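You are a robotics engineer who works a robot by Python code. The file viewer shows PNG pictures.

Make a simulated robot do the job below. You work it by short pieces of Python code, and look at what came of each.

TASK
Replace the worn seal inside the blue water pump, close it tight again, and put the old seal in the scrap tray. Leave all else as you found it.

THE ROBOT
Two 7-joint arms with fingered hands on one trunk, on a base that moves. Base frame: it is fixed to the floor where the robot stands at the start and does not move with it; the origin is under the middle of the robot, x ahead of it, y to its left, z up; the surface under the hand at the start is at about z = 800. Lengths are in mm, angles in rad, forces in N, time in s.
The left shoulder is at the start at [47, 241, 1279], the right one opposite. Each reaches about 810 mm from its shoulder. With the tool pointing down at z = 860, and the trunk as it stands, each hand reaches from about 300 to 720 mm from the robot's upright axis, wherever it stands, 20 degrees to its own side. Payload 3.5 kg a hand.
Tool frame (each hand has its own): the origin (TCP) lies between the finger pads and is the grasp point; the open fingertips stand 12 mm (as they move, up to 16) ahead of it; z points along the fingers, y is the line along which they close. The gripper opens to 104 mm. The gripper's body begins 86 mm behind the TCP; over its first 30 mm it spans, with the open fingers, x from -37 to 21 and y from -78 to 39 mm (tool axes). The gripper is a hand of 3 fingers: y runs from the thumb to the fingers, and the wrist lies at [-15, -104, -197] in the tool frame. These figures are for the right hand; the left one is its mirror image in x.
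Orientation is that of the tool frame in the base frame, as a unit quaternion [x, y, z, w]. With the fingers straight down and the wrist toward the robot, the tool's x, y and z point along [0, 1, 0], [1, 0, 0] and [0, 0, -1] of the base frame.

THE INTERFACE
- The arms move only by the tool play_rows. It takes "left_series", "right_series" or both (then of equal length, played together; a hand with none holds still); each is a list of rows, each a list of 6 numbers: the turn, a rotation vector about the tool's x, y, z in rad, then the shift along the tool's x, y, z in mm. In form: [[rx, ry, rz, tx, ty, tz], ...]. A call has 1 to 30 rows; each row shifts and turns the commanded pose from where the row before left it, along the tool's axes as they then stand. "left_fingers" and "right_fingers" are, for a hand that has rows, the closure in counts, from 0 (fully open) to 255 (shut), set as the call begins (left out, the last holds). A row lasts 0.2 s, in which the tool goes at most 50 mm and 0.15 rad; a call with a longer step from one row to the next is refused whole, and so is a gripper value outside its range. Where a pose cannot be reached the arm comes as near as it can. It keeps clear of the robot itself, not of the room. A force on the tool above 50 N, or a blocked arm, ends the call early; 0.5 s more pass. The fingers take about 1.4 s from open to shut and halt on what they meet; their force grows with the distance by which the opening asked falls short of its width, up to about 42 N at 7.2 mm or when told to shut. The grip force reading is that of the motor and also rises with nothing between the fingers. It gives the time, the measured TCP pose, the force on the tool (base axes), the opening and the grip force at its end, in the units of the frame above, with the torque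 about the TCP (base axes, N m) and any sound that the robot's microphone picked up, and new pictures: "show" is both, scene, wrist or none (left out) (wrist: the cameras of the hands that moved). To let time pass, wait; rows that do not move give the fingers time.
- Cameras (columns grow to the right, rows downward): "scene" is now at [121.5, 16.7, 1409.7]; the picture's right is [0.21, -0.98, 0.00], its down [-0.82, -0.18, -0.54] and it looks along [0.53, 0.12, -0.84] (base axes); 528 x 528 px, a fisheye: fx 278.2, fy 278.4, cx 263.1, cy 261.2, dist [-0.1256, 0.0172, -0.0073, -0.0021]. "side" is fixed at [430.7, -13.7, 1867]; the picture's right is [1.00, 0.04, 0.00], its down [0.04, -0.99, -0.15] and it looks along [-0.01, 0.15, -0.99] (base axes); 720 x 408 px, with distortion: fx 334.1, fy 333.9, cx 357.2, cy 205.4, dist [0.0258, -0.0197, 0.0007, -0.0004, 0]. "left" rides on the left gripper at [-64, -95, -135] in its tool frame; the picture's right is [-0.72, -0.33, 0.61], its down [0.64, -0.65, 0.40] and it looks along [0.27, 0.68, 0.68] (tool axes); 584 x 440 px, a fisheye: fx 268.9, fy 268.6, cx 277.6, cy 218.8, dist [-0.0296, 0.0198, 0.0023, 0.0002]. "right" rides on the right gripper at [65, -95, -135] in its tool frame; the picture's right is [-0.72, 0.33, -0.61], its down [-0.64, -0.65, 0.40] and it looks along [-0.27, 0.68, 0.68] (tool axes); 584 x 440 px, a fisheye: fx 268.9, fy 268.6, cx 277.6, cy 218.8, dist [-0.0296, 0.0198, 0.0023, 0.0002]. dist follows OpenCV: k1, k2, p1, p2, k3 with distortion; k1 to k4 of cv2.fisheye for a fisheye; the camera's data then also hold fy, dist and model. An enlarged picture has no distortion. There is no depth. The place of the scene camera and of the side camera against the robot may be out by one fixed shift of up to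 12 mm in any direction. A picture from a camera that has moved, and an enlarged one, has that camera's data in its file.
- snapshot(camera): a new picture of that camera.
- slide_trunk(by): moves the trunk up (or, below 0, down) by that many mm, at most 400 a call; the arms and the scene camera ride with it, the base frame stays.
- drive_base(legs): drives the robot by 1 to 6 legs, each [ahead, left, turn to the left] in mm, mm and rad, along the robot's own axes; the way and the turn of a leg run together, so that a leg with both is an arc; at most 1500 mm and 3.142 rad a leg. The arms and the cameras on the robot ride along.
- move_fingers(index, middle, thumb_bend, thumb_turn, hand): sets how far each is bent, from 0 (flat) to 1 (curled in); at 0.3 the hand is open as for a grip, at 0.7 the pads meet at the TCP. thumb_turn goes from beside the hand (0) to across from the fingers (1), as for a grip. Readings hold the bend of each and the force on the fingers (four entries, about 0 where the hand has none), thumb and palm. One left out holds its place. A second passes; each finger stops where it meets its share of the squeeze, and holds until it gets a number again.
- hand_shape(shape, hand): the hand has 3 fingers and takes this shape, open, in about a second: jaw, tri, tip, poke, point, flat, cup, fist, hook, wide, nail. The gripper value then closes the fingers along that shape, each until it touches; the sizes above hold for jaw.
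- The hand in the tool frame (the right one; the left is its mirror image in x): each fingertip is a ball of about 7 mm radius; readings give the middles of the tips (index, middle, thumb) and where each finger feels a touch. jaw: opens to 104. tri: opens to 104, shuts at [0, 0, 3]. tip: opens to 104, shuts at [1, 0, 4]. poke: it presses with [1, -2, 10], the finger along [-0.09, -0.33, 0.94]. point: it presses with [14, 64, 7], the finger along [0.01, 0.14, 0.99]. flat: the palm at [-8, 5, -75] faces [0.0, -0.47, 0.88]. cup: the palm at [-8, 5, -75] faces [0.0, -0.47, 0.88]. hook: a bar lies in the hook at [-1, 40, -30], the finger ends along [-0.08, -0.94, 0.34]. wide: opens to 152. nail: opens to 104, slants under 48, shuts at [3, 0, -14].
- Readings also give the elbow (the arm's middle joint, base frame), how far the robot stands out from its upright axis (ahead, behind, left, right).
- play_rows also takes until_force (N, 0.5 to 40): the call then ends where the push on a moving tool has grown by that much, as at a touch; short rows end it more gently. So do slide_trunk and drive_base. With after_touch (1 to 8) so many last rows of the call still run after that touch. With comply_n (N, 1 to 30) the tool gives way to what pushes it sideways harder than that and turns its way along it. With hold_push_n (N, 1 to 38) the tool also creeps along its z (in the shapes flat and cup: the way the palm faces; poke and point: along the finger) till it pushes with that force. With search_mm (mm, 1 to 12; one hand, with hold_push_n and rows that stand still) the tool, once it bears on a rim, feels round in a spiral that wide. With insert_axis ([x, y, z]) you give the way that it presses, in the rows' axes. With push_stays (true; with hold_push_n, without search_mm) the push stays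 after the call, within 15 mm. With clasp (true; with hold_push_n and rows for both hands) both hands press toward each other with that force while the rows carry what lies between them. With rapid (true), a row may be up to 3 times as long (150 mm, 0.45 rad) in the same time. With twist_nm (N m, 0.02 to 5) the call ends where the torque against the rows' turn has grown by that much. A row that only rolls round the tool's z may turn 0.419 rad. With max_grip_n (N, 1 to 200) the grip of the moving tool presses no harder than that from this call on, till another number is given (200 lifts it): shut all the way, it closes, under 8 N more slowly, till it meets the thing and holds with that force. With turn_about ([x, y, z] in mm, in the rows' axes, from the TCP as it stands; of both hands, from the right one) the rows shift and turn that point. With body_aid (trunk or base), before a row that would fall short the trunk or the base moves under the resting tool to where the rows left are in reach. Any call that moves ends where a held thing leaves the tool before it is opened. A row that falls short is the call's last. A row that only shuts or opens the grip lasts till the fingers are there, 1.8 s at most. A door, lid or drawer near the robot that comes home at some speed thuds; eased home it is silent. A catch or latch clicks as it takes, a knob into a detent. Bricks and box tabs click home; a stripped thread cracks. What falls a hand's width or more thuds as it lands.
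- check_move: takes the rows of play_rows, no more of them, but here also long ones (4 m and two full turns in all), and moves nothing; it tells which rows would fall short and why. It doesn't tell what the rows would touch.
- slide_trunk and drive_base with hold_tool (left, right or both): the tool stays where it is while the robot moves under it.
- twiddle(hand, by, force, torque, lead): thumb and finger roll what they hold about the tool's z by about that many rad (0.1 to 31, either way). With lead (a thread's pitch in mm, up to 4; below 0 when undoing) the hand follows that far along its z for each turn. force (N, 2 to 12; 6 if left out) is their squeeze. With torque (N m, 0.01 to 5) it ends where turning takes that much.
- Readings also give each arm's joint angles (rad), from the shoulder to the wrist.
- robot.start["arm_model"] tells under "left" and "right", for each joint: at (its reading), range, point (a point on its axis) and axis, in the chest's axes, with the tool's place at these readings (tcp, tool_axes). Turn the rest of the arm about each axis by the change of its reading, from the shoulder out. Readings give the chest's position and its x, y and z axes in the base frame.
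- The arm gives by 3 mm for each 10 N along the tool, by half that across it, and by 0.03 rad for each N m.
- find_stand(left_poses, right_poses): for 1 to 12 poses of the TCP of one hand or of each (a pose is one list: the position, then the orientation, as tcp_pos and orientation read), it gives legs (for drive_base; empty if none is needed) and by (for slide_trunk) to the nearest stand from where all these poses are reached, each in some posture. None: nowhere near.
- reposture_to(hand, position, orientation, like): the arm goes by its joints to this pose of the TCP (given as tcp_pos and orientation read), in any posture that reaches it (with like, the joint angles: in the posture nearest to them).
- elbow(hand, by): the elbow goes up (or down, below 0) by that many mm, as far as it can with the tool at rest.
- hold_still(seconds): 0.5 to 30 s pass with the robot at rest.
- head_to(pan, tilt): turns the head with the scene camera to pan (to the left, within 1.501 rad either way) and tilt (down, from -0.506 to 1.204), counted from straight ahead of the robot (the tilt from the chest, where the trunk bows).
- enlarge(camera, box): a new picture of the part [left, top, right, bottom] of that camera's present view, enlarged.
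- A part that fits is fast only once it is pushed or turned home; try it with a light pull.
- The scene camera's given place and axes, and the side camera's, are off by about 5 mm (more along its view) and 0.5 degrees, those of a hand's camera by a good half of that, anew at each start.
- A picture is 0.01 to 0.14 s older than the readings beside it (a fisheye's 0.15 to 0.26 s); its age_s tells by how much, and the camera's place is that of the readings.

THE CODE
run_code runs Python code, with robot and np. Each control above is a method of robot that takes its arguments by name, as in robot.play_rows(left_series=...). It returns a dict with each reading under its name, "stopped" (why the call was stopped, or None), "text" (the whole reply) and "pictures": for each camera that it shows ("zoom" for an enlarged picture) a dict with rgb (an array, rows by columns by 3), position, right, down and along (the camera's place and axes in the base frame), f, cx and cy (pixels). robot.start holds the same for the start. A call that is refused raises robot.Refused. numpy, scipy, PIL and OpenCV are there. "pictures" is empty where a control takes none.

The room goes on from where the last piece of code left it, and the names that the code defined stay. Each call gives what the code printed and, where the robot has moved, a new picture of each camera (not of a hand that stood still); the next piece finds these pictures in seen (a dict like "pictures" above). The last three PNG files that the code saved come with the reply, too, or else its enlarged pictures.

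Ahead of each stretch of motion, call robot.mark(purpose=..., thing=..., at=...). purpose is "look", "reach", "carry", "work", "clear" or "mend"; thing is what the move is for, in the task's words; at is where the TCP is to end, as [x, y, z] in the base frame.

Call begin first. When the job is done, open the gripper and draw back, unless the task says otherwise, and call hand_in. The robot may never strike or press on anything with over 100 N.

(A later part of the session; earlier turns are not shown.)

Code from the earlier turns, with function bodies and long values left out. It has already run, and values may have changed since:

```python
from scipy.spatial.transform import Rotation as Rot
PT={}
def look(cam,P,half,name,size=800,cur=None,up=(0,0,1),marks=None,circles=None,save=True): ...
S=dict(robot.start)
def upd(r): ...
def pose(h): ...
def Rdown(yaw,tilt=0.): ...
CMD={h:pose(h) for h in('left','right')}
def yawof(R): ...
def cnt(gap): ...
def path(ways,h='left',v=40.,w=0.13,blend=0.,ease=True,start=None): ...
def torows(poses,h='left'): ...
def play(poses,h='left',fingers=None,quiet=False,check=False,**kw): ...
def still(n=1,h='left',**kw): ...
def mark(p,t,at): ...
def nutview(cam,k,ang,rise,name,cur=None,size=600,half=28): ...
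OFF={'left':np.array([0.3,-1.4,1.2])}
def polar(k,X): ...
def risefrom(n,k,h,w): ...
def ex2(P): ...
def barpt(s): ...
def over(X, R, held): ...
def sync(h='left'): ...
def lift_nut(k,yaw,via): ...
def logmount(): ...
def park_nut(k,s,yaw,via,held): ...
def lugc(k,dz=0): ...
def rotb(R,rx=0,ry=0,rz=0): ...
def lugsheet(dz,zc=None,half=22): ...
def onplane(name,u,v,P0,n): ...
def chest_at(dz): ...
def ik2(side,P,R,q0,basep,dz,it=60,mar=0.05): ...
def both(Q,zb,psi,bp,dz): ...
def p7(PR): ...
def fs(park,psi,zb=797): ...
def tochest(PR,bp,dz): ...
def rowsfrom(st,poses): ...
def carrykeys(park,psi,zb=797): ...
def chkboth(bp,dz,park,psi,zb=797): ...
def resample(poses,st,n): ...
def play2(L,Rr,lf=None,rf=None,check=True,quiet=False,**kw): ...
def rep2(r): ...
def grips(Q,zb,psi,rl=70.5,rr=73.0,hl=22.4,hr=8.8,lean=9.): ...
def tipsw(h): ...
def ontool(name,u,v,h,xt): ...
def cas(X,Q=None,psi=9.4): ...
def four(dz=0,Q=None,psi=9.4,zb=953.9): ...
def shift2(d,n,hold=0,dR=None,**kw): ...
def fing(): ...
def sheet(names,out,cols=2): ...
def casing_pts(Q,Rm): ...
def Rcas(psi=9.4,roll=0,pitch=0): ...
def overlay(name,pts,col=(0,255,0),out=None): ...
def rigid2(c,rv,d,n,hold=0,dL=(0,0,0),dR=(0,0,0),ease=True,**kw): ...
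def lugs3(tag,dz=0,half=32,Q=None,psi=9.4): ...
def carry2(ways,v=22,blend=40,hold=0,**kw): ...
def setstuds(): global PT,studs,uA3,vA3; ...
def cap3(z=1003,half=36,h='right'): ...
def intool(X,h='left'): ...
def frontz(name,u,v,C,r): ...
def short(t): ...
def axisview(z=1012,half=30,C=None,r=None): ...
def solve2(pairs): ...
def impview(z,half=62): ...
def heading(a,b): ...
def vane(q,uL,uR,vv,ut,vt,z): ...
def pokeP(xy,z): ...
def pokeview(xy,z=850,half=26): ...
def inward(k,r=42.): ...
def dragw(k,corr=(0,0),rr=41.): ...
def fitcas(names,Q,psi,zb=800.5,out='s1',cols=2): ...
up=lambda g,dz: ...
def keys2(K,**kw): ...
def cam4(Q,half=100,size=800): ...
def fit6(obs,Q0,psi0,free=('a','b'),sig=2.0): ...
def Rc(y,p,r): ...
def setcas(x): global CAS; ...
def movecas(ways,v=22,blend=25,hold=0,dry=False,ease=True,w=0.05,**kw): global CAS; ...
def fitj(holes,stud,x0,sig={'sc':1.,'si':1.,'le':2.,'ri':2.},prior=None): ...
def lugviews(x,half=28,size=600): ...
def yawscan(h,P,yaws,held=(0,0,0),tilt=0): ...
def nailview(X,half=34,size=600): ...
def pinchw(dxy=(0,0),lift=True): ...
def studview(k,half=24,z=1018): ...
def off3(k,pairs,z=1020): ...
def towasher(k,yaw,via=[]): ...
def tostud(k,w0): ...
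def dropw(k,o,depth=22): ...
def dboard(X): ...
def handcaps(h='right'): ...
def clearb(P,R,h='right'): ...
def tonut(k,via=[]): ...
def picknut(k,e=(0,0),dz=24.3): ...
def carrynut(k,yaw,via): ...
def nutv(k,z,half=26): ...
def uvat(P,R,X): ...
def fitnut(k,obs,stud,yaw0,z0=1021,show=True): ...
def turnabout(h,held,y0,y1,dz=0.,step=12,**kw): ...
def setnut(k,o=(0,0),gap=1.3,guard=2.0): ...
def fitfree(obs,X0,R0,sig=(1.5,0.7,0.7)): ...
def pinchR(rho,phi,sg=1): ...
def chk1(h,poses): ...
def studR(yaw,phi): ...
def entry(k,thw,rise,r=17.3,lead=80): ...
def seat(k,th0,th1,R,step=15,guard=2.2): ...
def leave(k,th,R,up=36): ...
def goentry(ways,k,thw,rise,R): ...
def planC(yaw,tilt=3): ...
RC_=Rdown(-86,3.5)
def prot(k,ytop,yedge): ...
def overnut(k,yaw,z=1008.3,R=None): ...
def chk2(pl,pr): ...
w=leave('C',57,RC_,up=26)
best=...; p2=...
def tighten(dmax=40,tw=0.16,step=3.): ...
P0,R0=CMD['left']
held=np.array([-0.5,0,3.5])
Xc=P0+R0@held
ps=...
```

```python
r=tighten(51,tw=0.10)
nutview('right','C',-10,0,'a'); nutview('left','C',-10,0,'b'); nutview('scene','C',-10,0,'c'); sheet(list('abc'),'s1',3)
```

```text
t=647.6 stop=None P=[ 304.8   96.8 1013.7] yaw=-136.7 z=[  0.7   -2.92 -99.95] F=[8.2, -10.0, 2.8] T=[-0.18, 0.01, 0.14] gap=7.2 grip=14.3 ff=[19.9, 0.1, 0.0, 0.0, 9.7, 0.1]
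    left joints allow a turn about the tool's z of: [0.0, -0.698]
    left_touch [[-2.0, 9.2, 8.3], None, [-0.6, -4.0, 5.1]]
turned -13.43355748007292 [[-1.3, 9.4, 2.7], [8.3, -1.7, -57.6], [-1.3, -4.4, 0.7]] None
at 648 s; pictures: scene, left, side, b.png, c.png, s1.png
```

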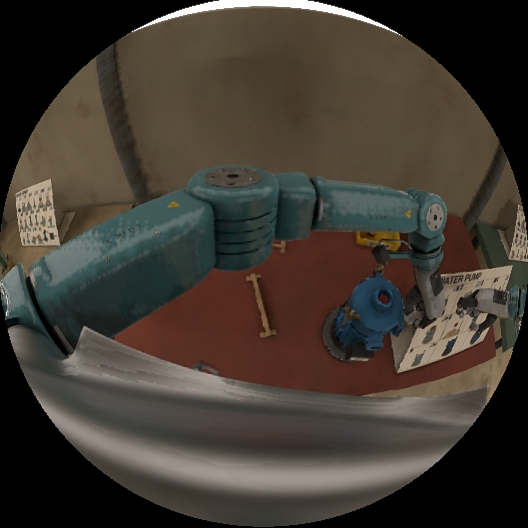

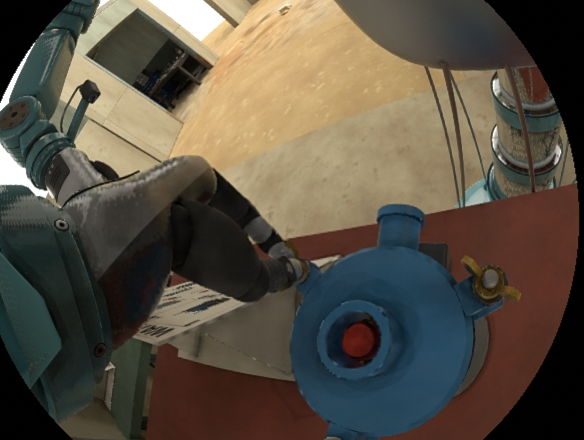

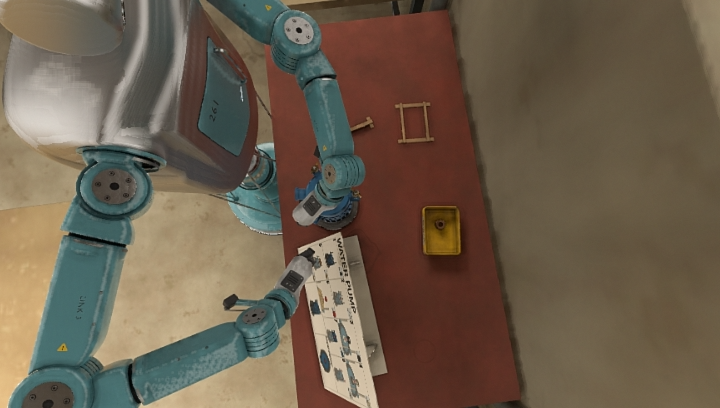

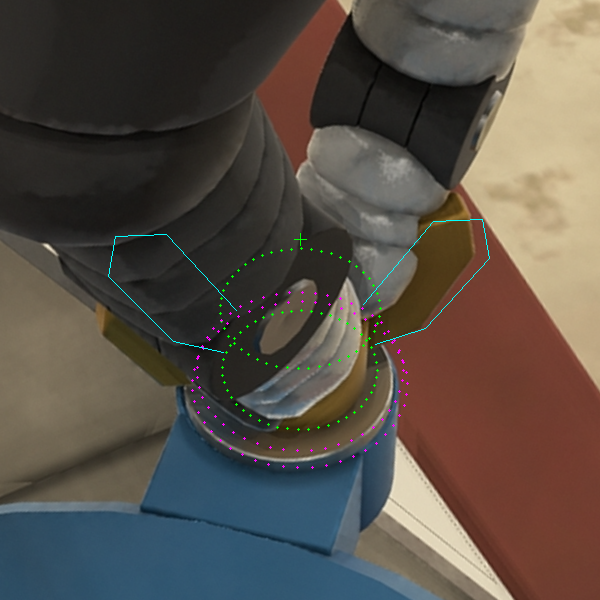

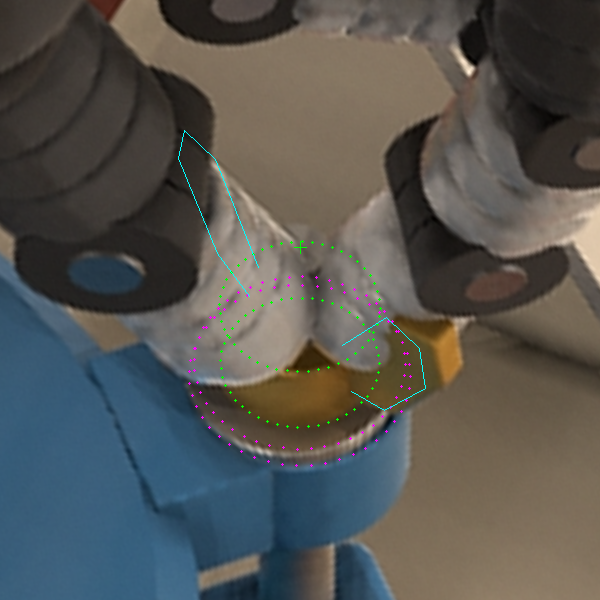

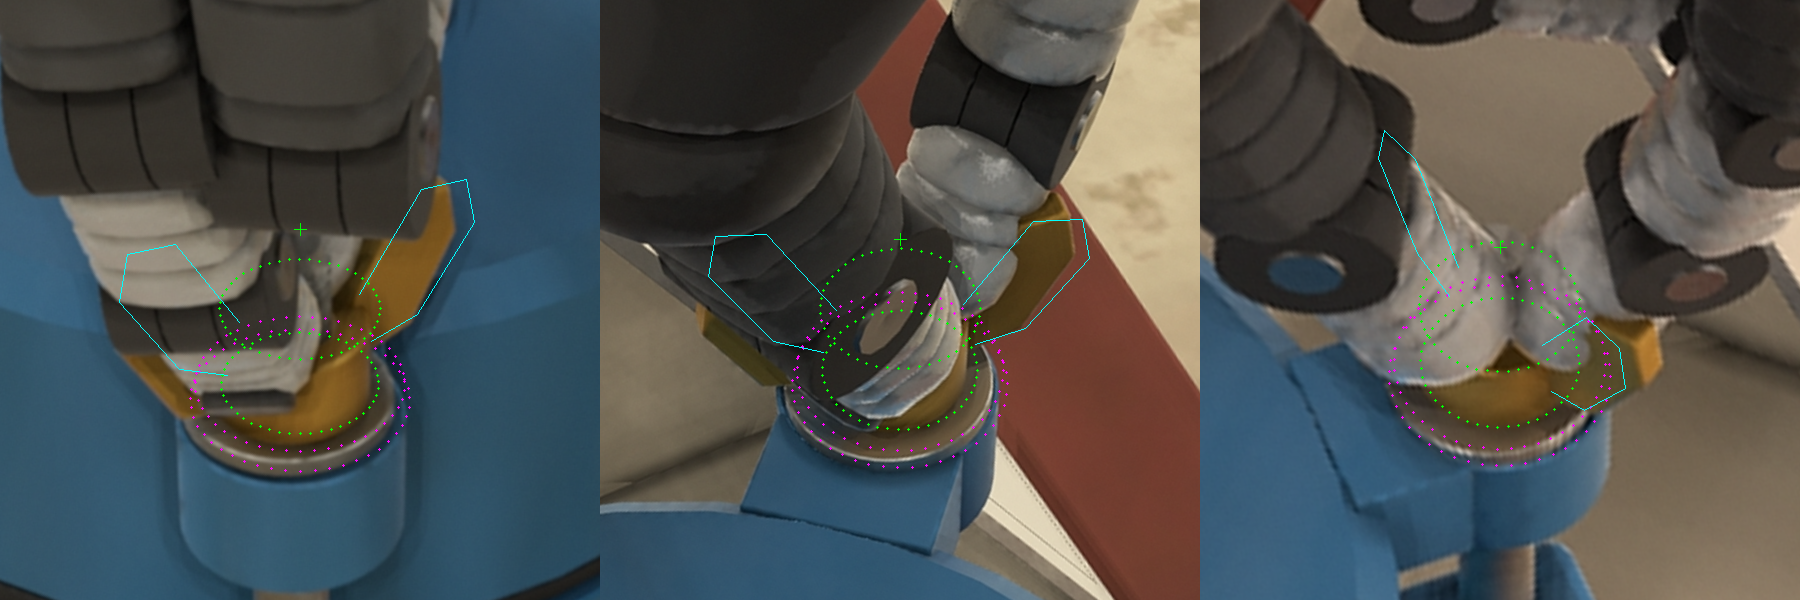

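```python
print(r['text']); print(CMD['left'][0],yawof(CMD['left'][1]),OFF['left'])
print(robot.start['arm_model']['left'])
```

```text
time_s: 647.6
left_tcp_pos: [304.8, 96.8, 1013.7]
left_orientation: [0.918, -0.396, 0.009, 0.012]
left_ft_force: [8.2, -10.0, 2.8]
left_ft_torque: [-0.18, 0.01, 0.14]
left_finger_gap: 7.2
left_finger_force: 14.3
left_shape: tip
left_bend: [0.69, 1.0, 0.72, 1.0]
left_finger forces: [19.9, 0.1, 0.0, 0.0, 9.7, 0.1]
left_fingertips: [[-1.3, 9.4, 2.7], [8.3, -1.7, -57.6], [-1.3, -4.4, 0.7]]
left_touch: [[-2.0, 9.2, 8.3], -, [-0.6, -4.0, 5.1]]
left_joint angles: [1.283, -0.414, -1.553, 0.84, -1.285, 1.206, 1.868]
left_elbow: [279.3, 422.5, 1246.1]
right_tcp_pos: [290.9, -44.3, 1049.2]
right_orientation: [0.258, 0.966, 0.003, 0.0]
right_ft_force: [-0.2, 0.5, 0.1]
right_ft_torque: [0.0, -0.03, 0.01]
right_finger_gap: 29.2
right_finger_force: 0.0
right_shape: nail
right_bend: [0.7, 0.93, 0.5, 1.0]
right_finger forces: [0.1, 0.1, 0.0, 0.0, 0.0, 0.1]
right_fingertips: [[1.6, 21.9, -13.5], [-8.6, -3.6, -47.6], [2.1, -22.9, -14.6]]
right_joint angles: [1.114, 1.772, -1.454, 2.138, 2.021, -0.742, -0.997]
right_elbow: [2.5, -216.8, 1351.5]
left joints allow a turn about the tool's z of: [0.0, -0.698]
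trunk travel left (down, up): [-427.0, 327.0]
robot x, y, heading: [-7.6, 326.5, 0.003]
stands out: [457.0, 240.0, 309.0, 603.0]
chest position: [10.5, 325.4, 1333.4]
chest axes: [[0.9988, -0.0011, -0.0491], [0.0012, 1.0, 0.001], [0.0491, -0.0011, 0.9988]]
head pan, tilt: [0.215, 0.997]
[ 303.43   96.38 1008.9 ] -174.0 [ 0.2 -1.4  2.6]
{'at': [0.01833, 1.11439, 0.79238, 2.21814, 1.31458, -1.80258, 0.30386], 'range': [[-1.15192, 2.96706], [-0.40143, 2.56563], [-2.56563, 2.56563], [0.03491, 2.51327], [-2.86234, 2.86234], [-2.00713, 2.00713], [-3.00197, 3.00197]], 'point': [[20.0, 173.5, 0.0], [20.0, 240.5, 0.0], [20.7, 321.7, -39.9], [42.3, 520.3, -114.1], [103.0, 520.3, -42.9], [206.4, 465.2, 105.8], [242.7, 465.2, 64.5]], 'axis': [[0.0, -1.0, 0.0], [0.9998, 0.0, 0.0183], [-0.0081, -0.8977, 0.4406], [0.7235, -0.3094, -0.6171], [-0.5458, 0.2911, -0.7857], [-0.2256, -0.9541, -0.1968], [-0.66, 0.0011, 0.7513]], 'slides': [False, False, False, False, False, False, False], 'tcp': [325.3, 449.9, -83.0], 'tool_axes': [[0.0008, 1.0, -0.0007], [0.9972, -0.0008, 0.075], [0.075, -0.0008, -0.9972]]}
at 648 s; pictures: none, as the robot has not moved
```

```python
print(robot.check_move(left_series=[[0,0,0,0,0,0]])['text'])
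print(tipsw('left'))
print(robot.check_move(left_series=[[0,0,0,0,100,0]])['text'])
P,R=pose('left'); print([P+R@(np.array(t)+[0,100,0]) for t in S['left_fingertips']])
for k in 'ABC': look('scene',PT[k],20,k.lower(),size=500,marks=[PT[k]])
sheet(list('abc'),'s1',3)
```

```text
every row is in reach
left fingertips at the last pose, as now bent (base frame): [[293.0, 96.0, 1010.0], [308.0, 97.0, 1071.0], [303.0, 105.0, 1011.0]]
[array([ 297.09,   91.22, 1011.11]), array([ 311.33,   93.61, 1071.46]), array([ 307.11,  100.74, 1012.9 ])]
left hand would fall short: row 1 (row 1: joint 2 at its end (1 is at the shoulder); short by 98.0 mm and 0.0 rad; no clear posture reaches the last pose from here; it does with the base 0.0 mm ahead and -100.0 to the left; it does with the tool turned by [-0.384, -0.349, 0.0] rad about the base axes; with body_aid the robot looks for a place from which the rows are in reach)
left fingertips at the last pose, as now bent (base frame): [[220.0, 28.0, 1010.0], [234.0, 29.0, 1071.0], [229.0, 36.0, 1012.0]]
[array([ 224.34,   22.62, 1012.6 ]), array([ 238.58,   25.01, 1072.96]), array([ 234.37,   32.14, 1014.39])]
at 648 s; pictures: scene, side, b.png, c.png, s1.png
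```

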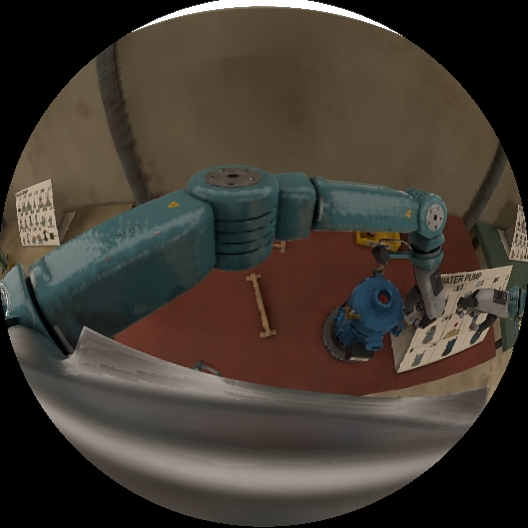

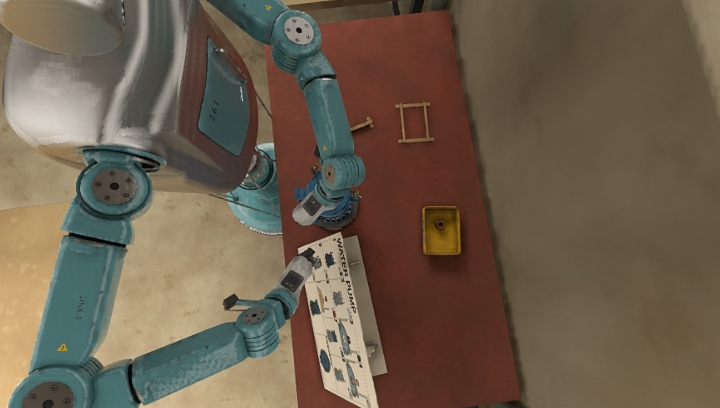

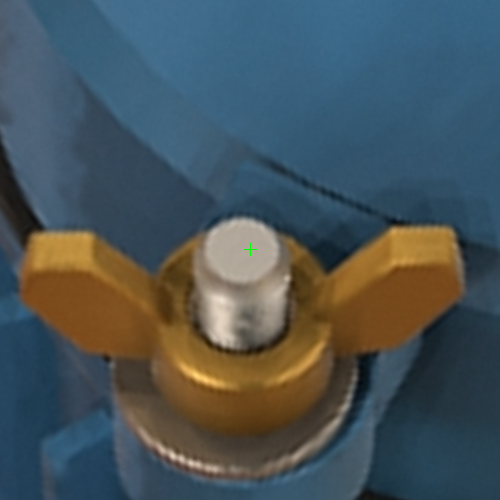

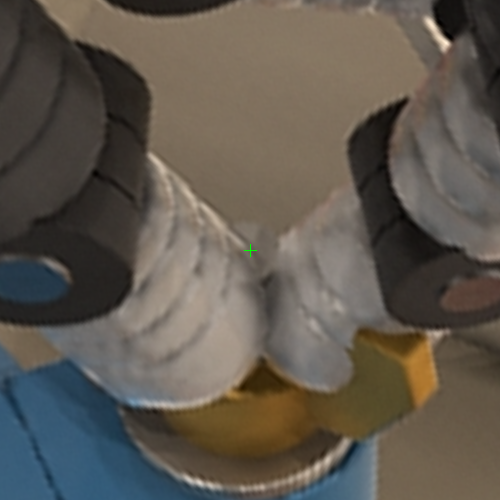

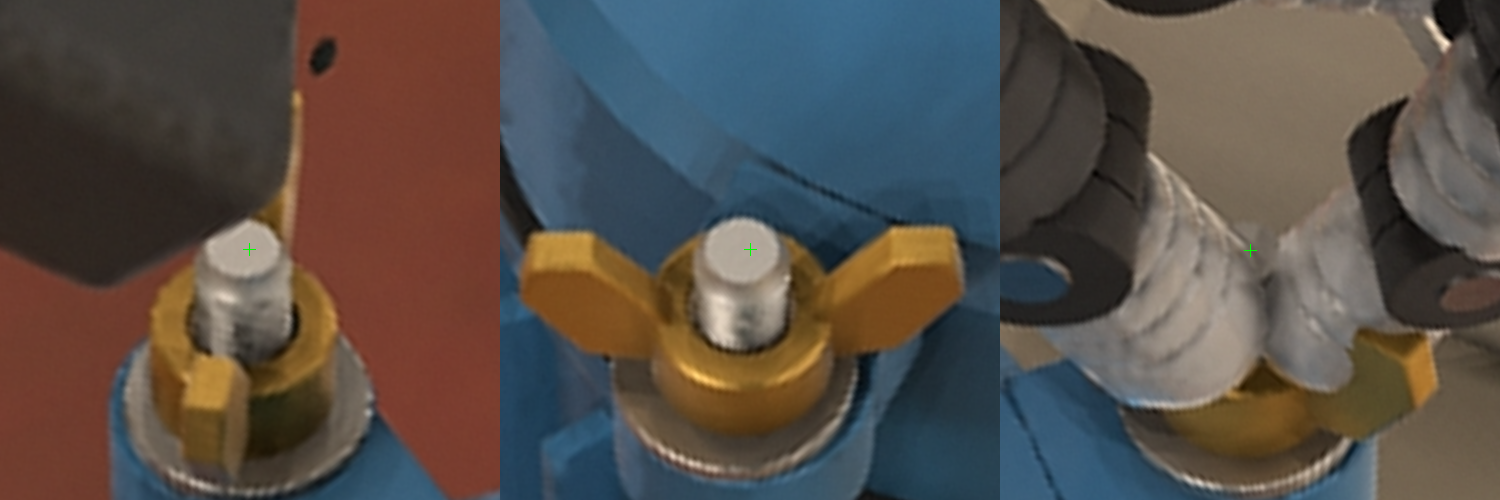

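```python
import re, json
def truecmd(h='left'):
    rng=np.random.default_rng(0); A=[];B=[]
    for i in range(4):
        d=rng.normal(size=3); d*=150/np.linalg.norm(d)
        for s in(1,-1):
            t=robot.check_move(**{h+'_series':[[0,0,0,*map(float,s*d)]]})['text']
            W=np.array(json.loads(re.search(r'\(base frame\): (\[\[.*\]\])',t).group(1)))
            A+=list(np.array(S[h+'_fingertips'])+s*d); B+=list(W)
    A=np.array(A);B=np.array(B); R=Rot.align_vectors(B-B.mean(0),A-A.mean(0))[0].as_matrix(); P=B.mean(0)-R@A.mean(0)
    print('cmd',P,yawof(R),R[:,2]*100,'rms',np.sqrt(np.mean((A@R.T+P-B)**2))); return P,R
Pc,Rc_=truecmd('left'); print(pose('left')[0])
for w_ in(0,5): 
    nutview('scene','C',w_,0,'ab'[w_//5])
sheet(list('ab'),'s1',2)
```

```text
cmd [ 300.85  100.73 1012.57] -137.14193528598994 [  0.47  -1.61 -99.99] rms 0.3827445567809056
[ 304.8   96.8 1013.7]
at 648 s; pictures: scene, side, a.png, b.png, s1.png
```

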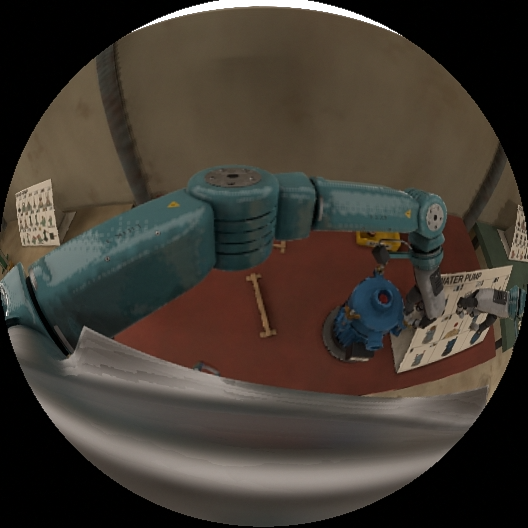

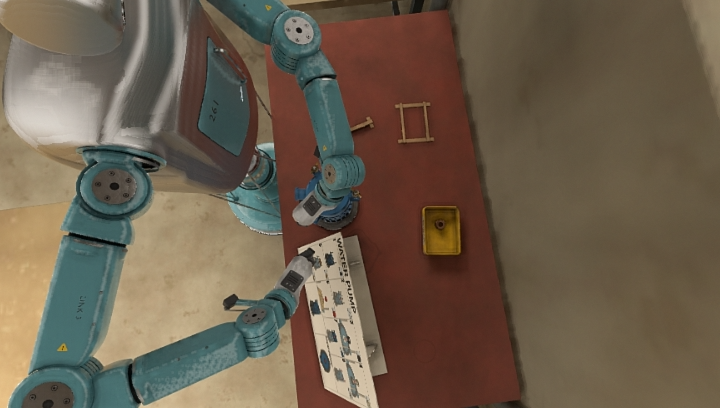

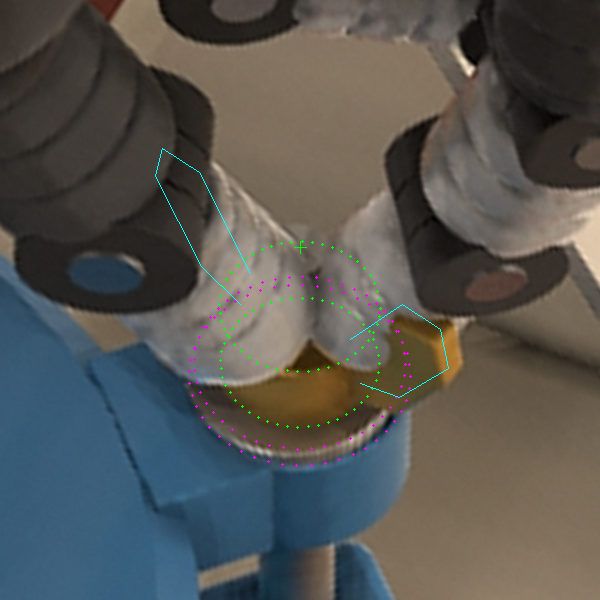

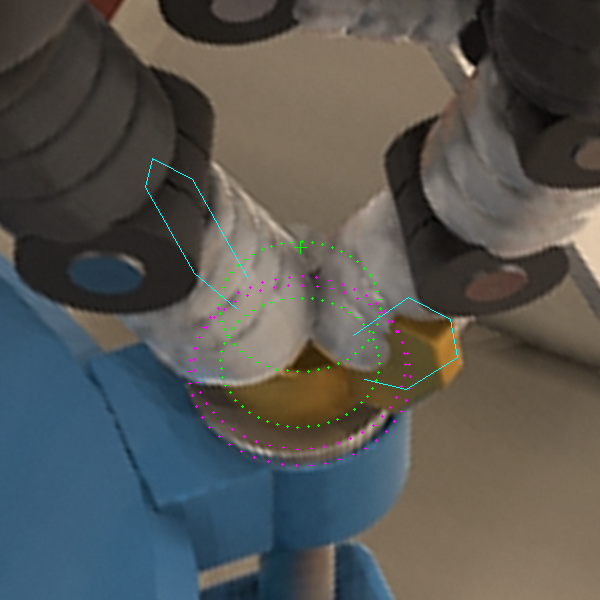

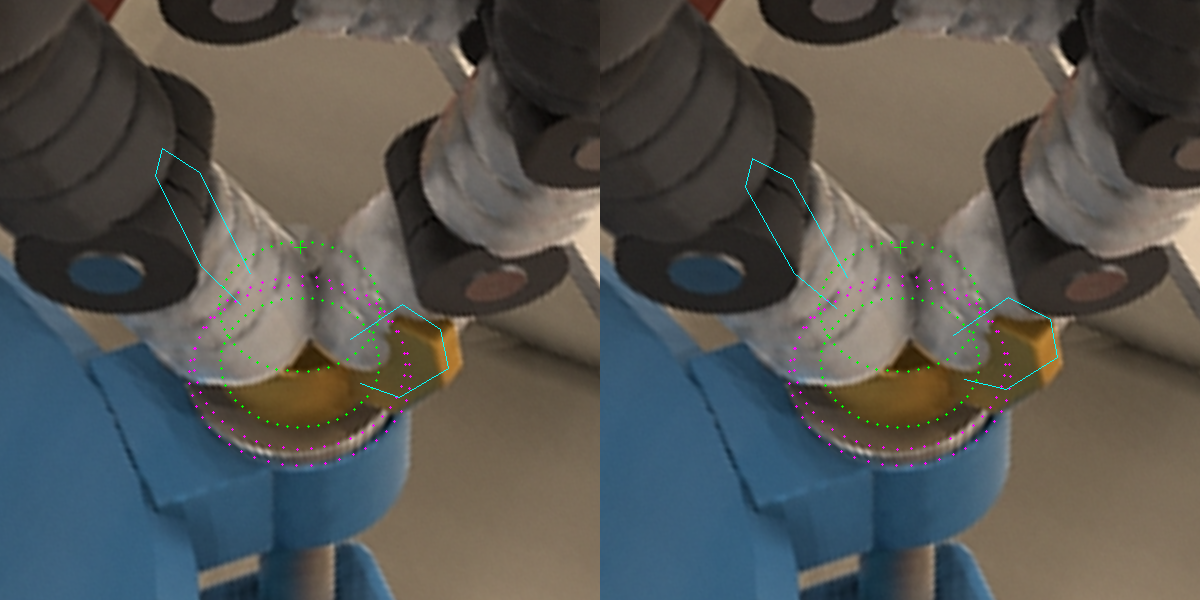

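```python
CMD['left']=(Pc,Rc_); OFF['left']=np.zeros(3)
HT=np.array([-0.5,0,3.6])
p1=[overnut('C',-131,1009.5),overnut('C',-125,1010),overnut('C',-121,1011)]
mid=(np.array([302,150,1042.]),Rdown(-95))
p2=path([overnut('C',-116,1030),mid,overnut('B',-76,1036),overnut('B',-76,1012)],'left',v=20,w=0.1,blend=9,start=p1[-1])
t=robot.check_move(left_series=torows(p1+p2+[overnut('B',y,1006.5) for y in range(-76,-190,-12)],'left'))['text']; print(len(p1+p2),t[:300])
assert 'every row' in t
mark('clear','wing nut',p1[-1][0])
r=play(p1,'left',fingers=cnt(30))
if not r.get('stopped') and np.linalg.norm(S['left_ft_force'])<5:
    mark('reach','wing nut',p2[-1][0])
    r=play(p2+[p2[-1]],'left')
    print(pose('left')[0]-CMD['left'][0],tipsw('left'))
nutv('B',1012,34)
```

```text
15 every row is in reach
left fingertips at the last pose, as now bent (base frame): [[292.0, 224.0, 1007.0], [302.0, 214.0, 1068.0], [305.0, 223.0, 1009.0]]
t=648.6 stop=None P=[ 307.5   98.9 1016.1] yaw=-120.9 z=[   0.44    0.09 -100.  ] F=[7.7, 7.3, 4.9] T=[0.0, 0.05, -0.04] gap=27.4 grip=0.1 ff=[10.1, 0.0, 0.0, 0.1, 0.0, 0.0]
    left joints allow a turn about the tool's z of: [0.175, -0.349]
    left_touch [[-7.0, 12.9, 1.5], None, None]
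at 649 s; pictures: scene, left, side, b.png, c.png, s1.png
```

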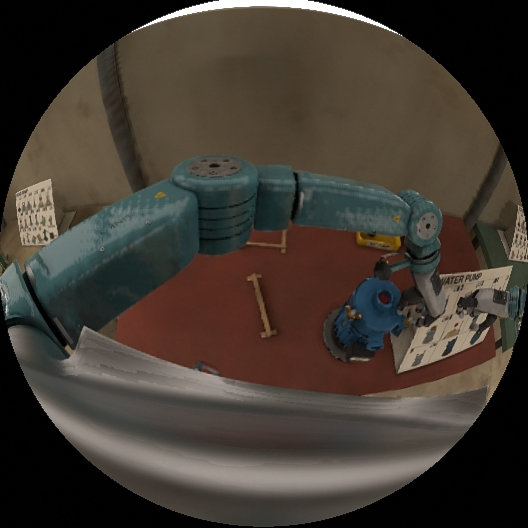

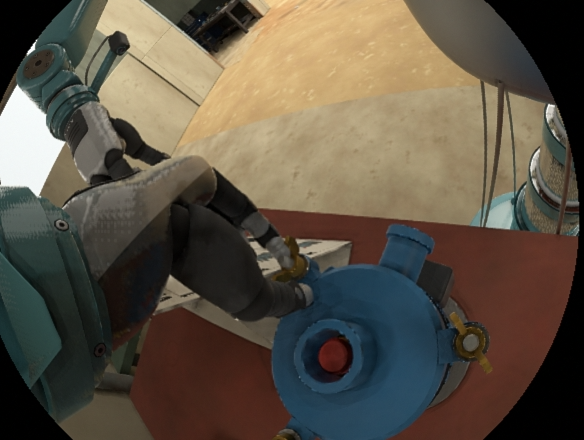

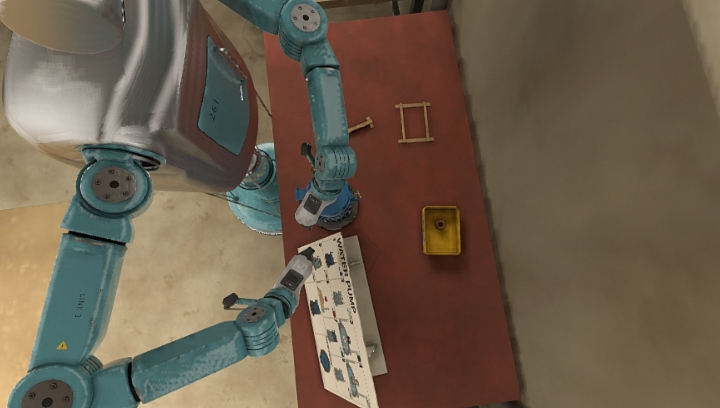

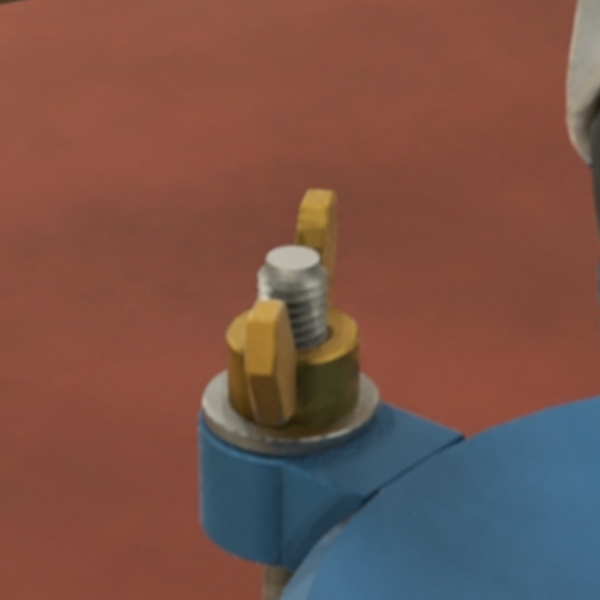

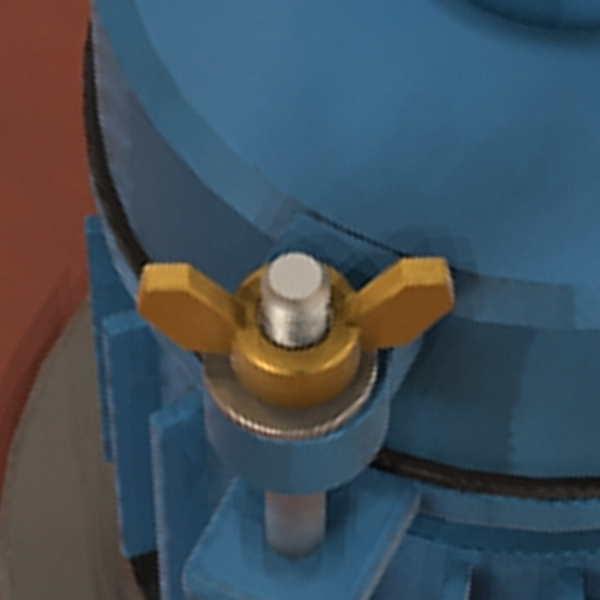

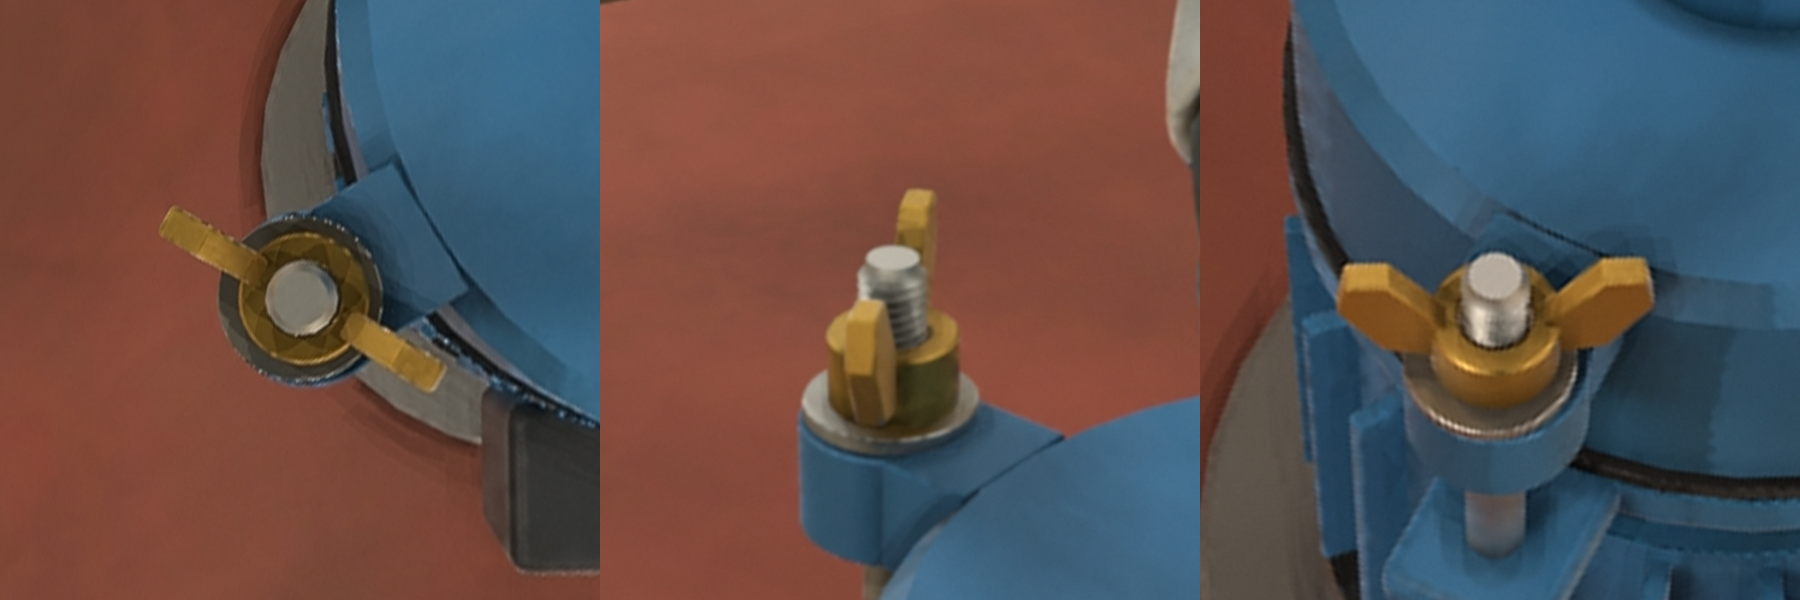

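```python
print(S['left_fingertips'],tipsw('left'),CMD['left'][0]); P,R=pose('left'); print(P+R@np.array(S['left_touch'][0]))
nutv('C',1012,28)
```

```text
[[-1.1, 15.0, 2.1], [8.7, -3.2, -47.6], [0.0, -23.0, 2.5]] [array([ 298.87,   86.59, 1013.95]), array([ 316.4 ,   97.14, 1063.74]), array([ 319.31,  118.65, 1013.67])] [ 303.41   95.16 1014.6 ]
[ 294.88   91.42 1014.54]
at 649 s; pictures: b.png, c.png, s1.png
```

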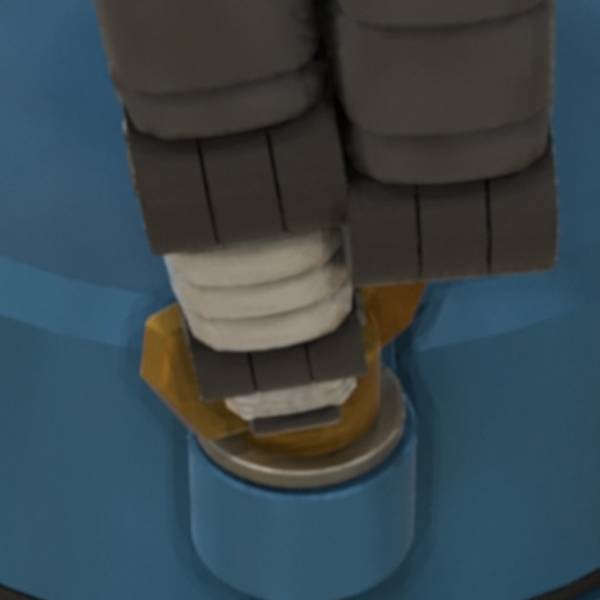

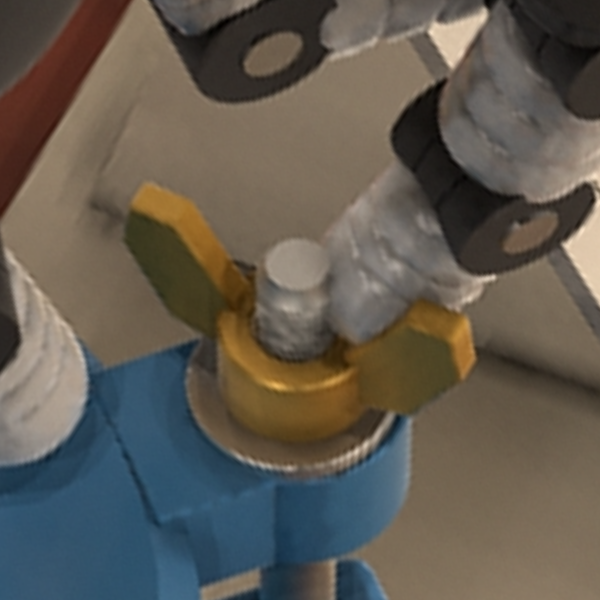

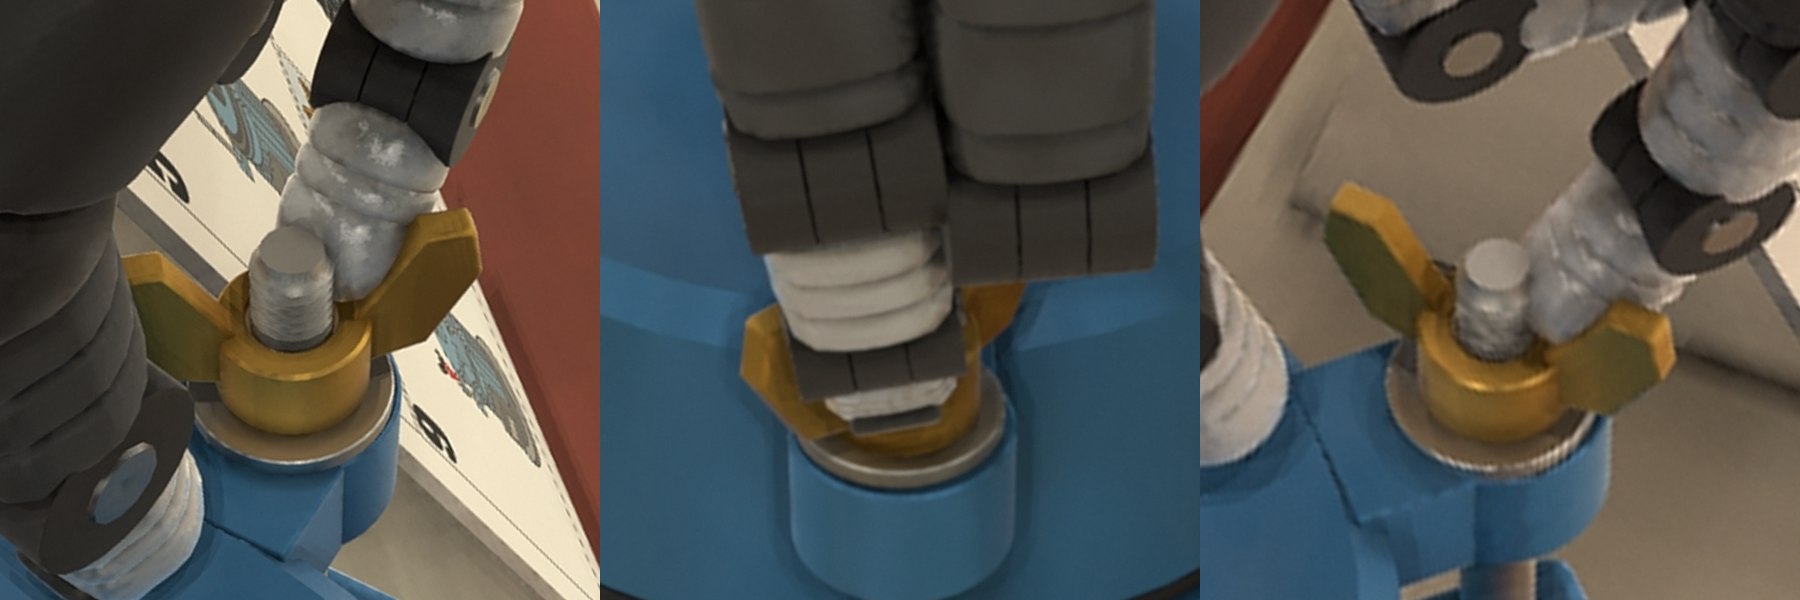

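```python
p1=[overnut('C',-121,z) for z in(1013,1017,1023)]
p2=path([overnut('C',-116,1031),mid,overnut('B',-76,1036),overnut('B',-76,1012)],'left',v=20,w=0.1,blend=9,start=p1[-1])
t=robot.check_move(left_series=torows(p1+p2,'left'))['text']; assert 'every row' in t, t
mark('clear','wing nut',p1[-1][0])
r=play(p1,'left',fingers=cnt(9))
if not r.get('stopped') and np.linalg.norm(S['left_ft_force'])<4:
    mark('reach','wing nut',p2[-1][0])
    r=play(p2+[p2[-1]],'left',fingers=cnt(30))
    print(pose('left')[0]-CMD['left'][0],tipsw('left'))
nutview('right','C',10,0,'d'); nutview('scene','C',10,0,'e'); sheet(list('de'),'s2',2)
nutv('B',1012,34)
sheet(list('de'),'s2',2)
```

```text
t=649.7 stop=None P=[ 303.5   94.8 1025.4] yaw=-121.0 z=[   0.19   -0.05 -100.  ] F=[0.5, -0.8, 0.2] T=[0.0, 0.04, 0.01] gap=10.2 grip=0.1 ff=[0.0, 0.1, 0.0, 0.1, 0.0, 0.0]
    left joints allow a turn about the tool's z of: [0.175, -0.349]
t=652.4 stop=None P=[ 301.6  223.6 1015.6] yaw=-75.9 z=[   0.02   -0.2  -100.  ] F=[-0.6, -0.6, -0.1] T=[0.0, -0.03, 0.01] gap=28.2 grip=0.1 ff=[0.0, 0.0, 0.0, 0.0, 0.0, 0.0]
    left joints allow a turn about the tool's z of: [2.269, -0.175]
[-0.31  0.59  0.  ] [array([ 306.  ,  202.43, 1011.74]), array([ 308.71,  228.58, 1063.79]), array([ 295.98,  245.9 , 1011.85])]
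at 652 s; pictures: scene, left, side, c.png, s1.png, s2.png
```

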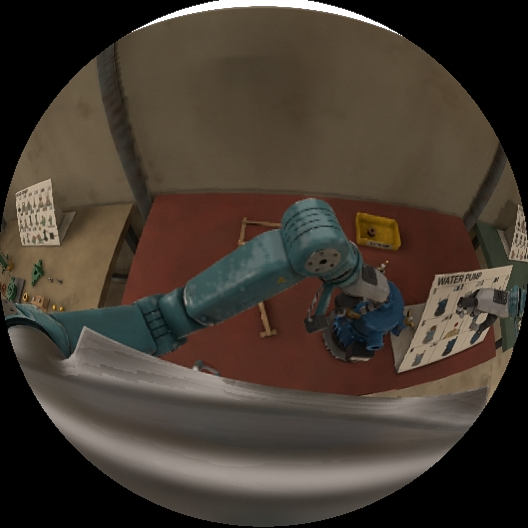

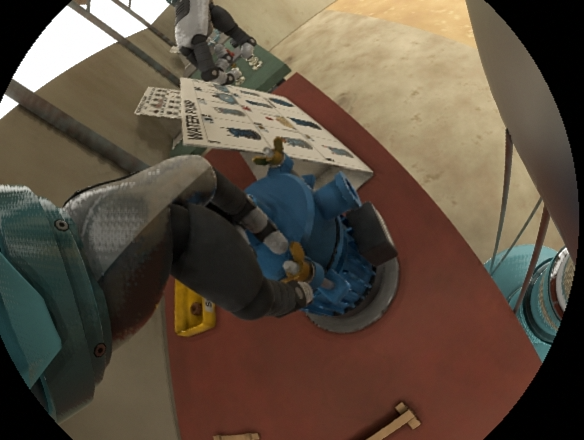

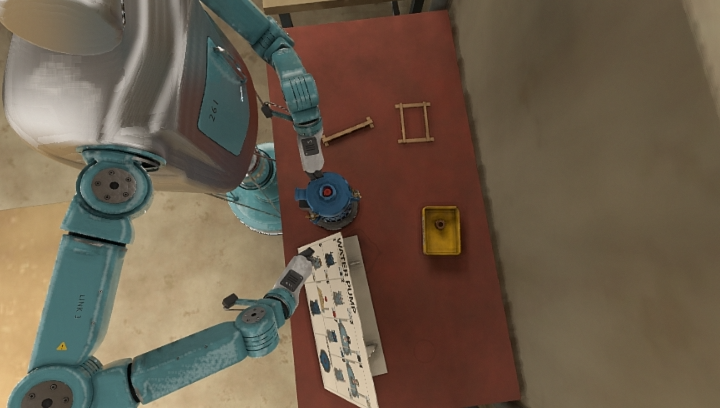

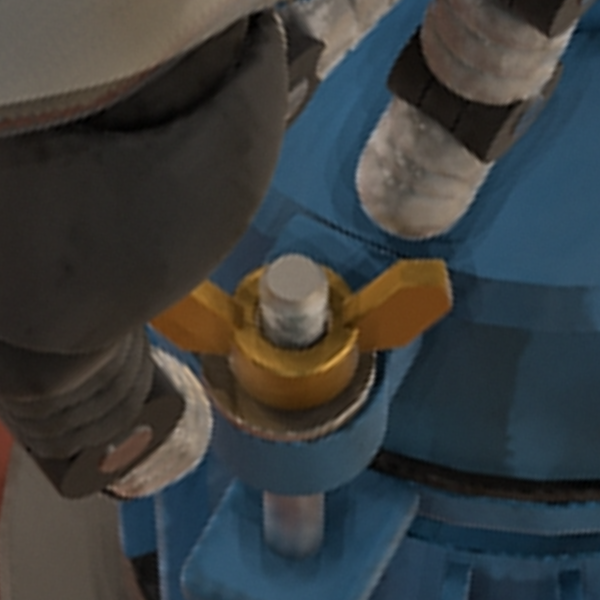

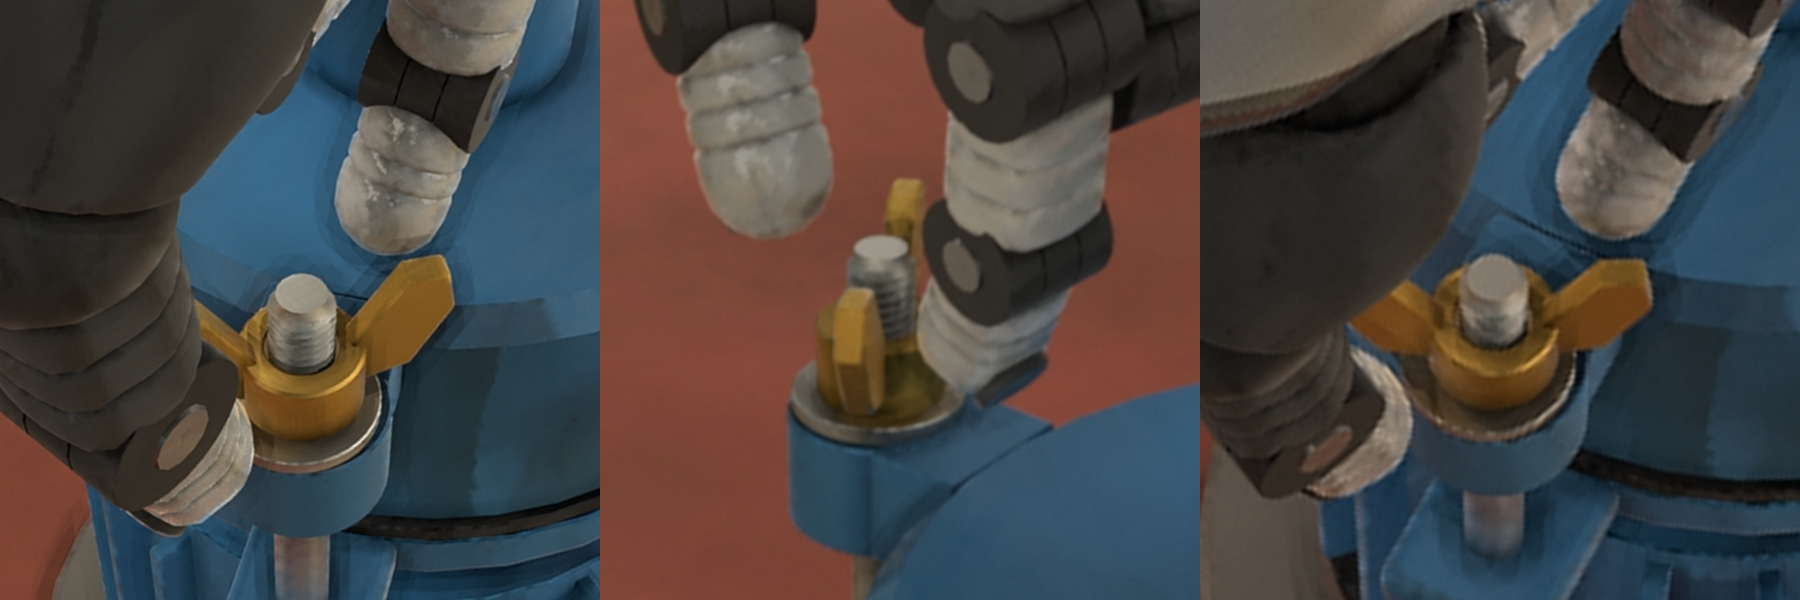

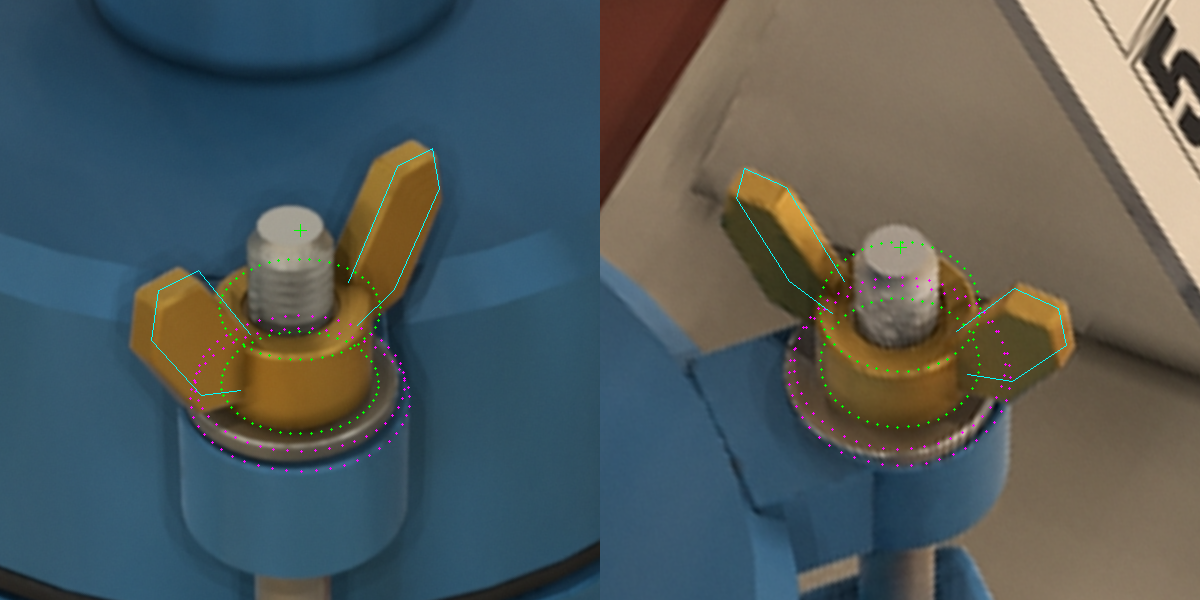

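```python
tw=tipsw('left')
for cam,n in(('left','a'),('right','b'),('scene','c')): look(cam,[*PT['B'][:2],1012],34,n,size=600,marks=[PT['B'],tw[0],tw[2]])
sheet(list('abc'),'s1',3)
```

```text
at 652 s; pictures: b.png, c.png, s1.png
```

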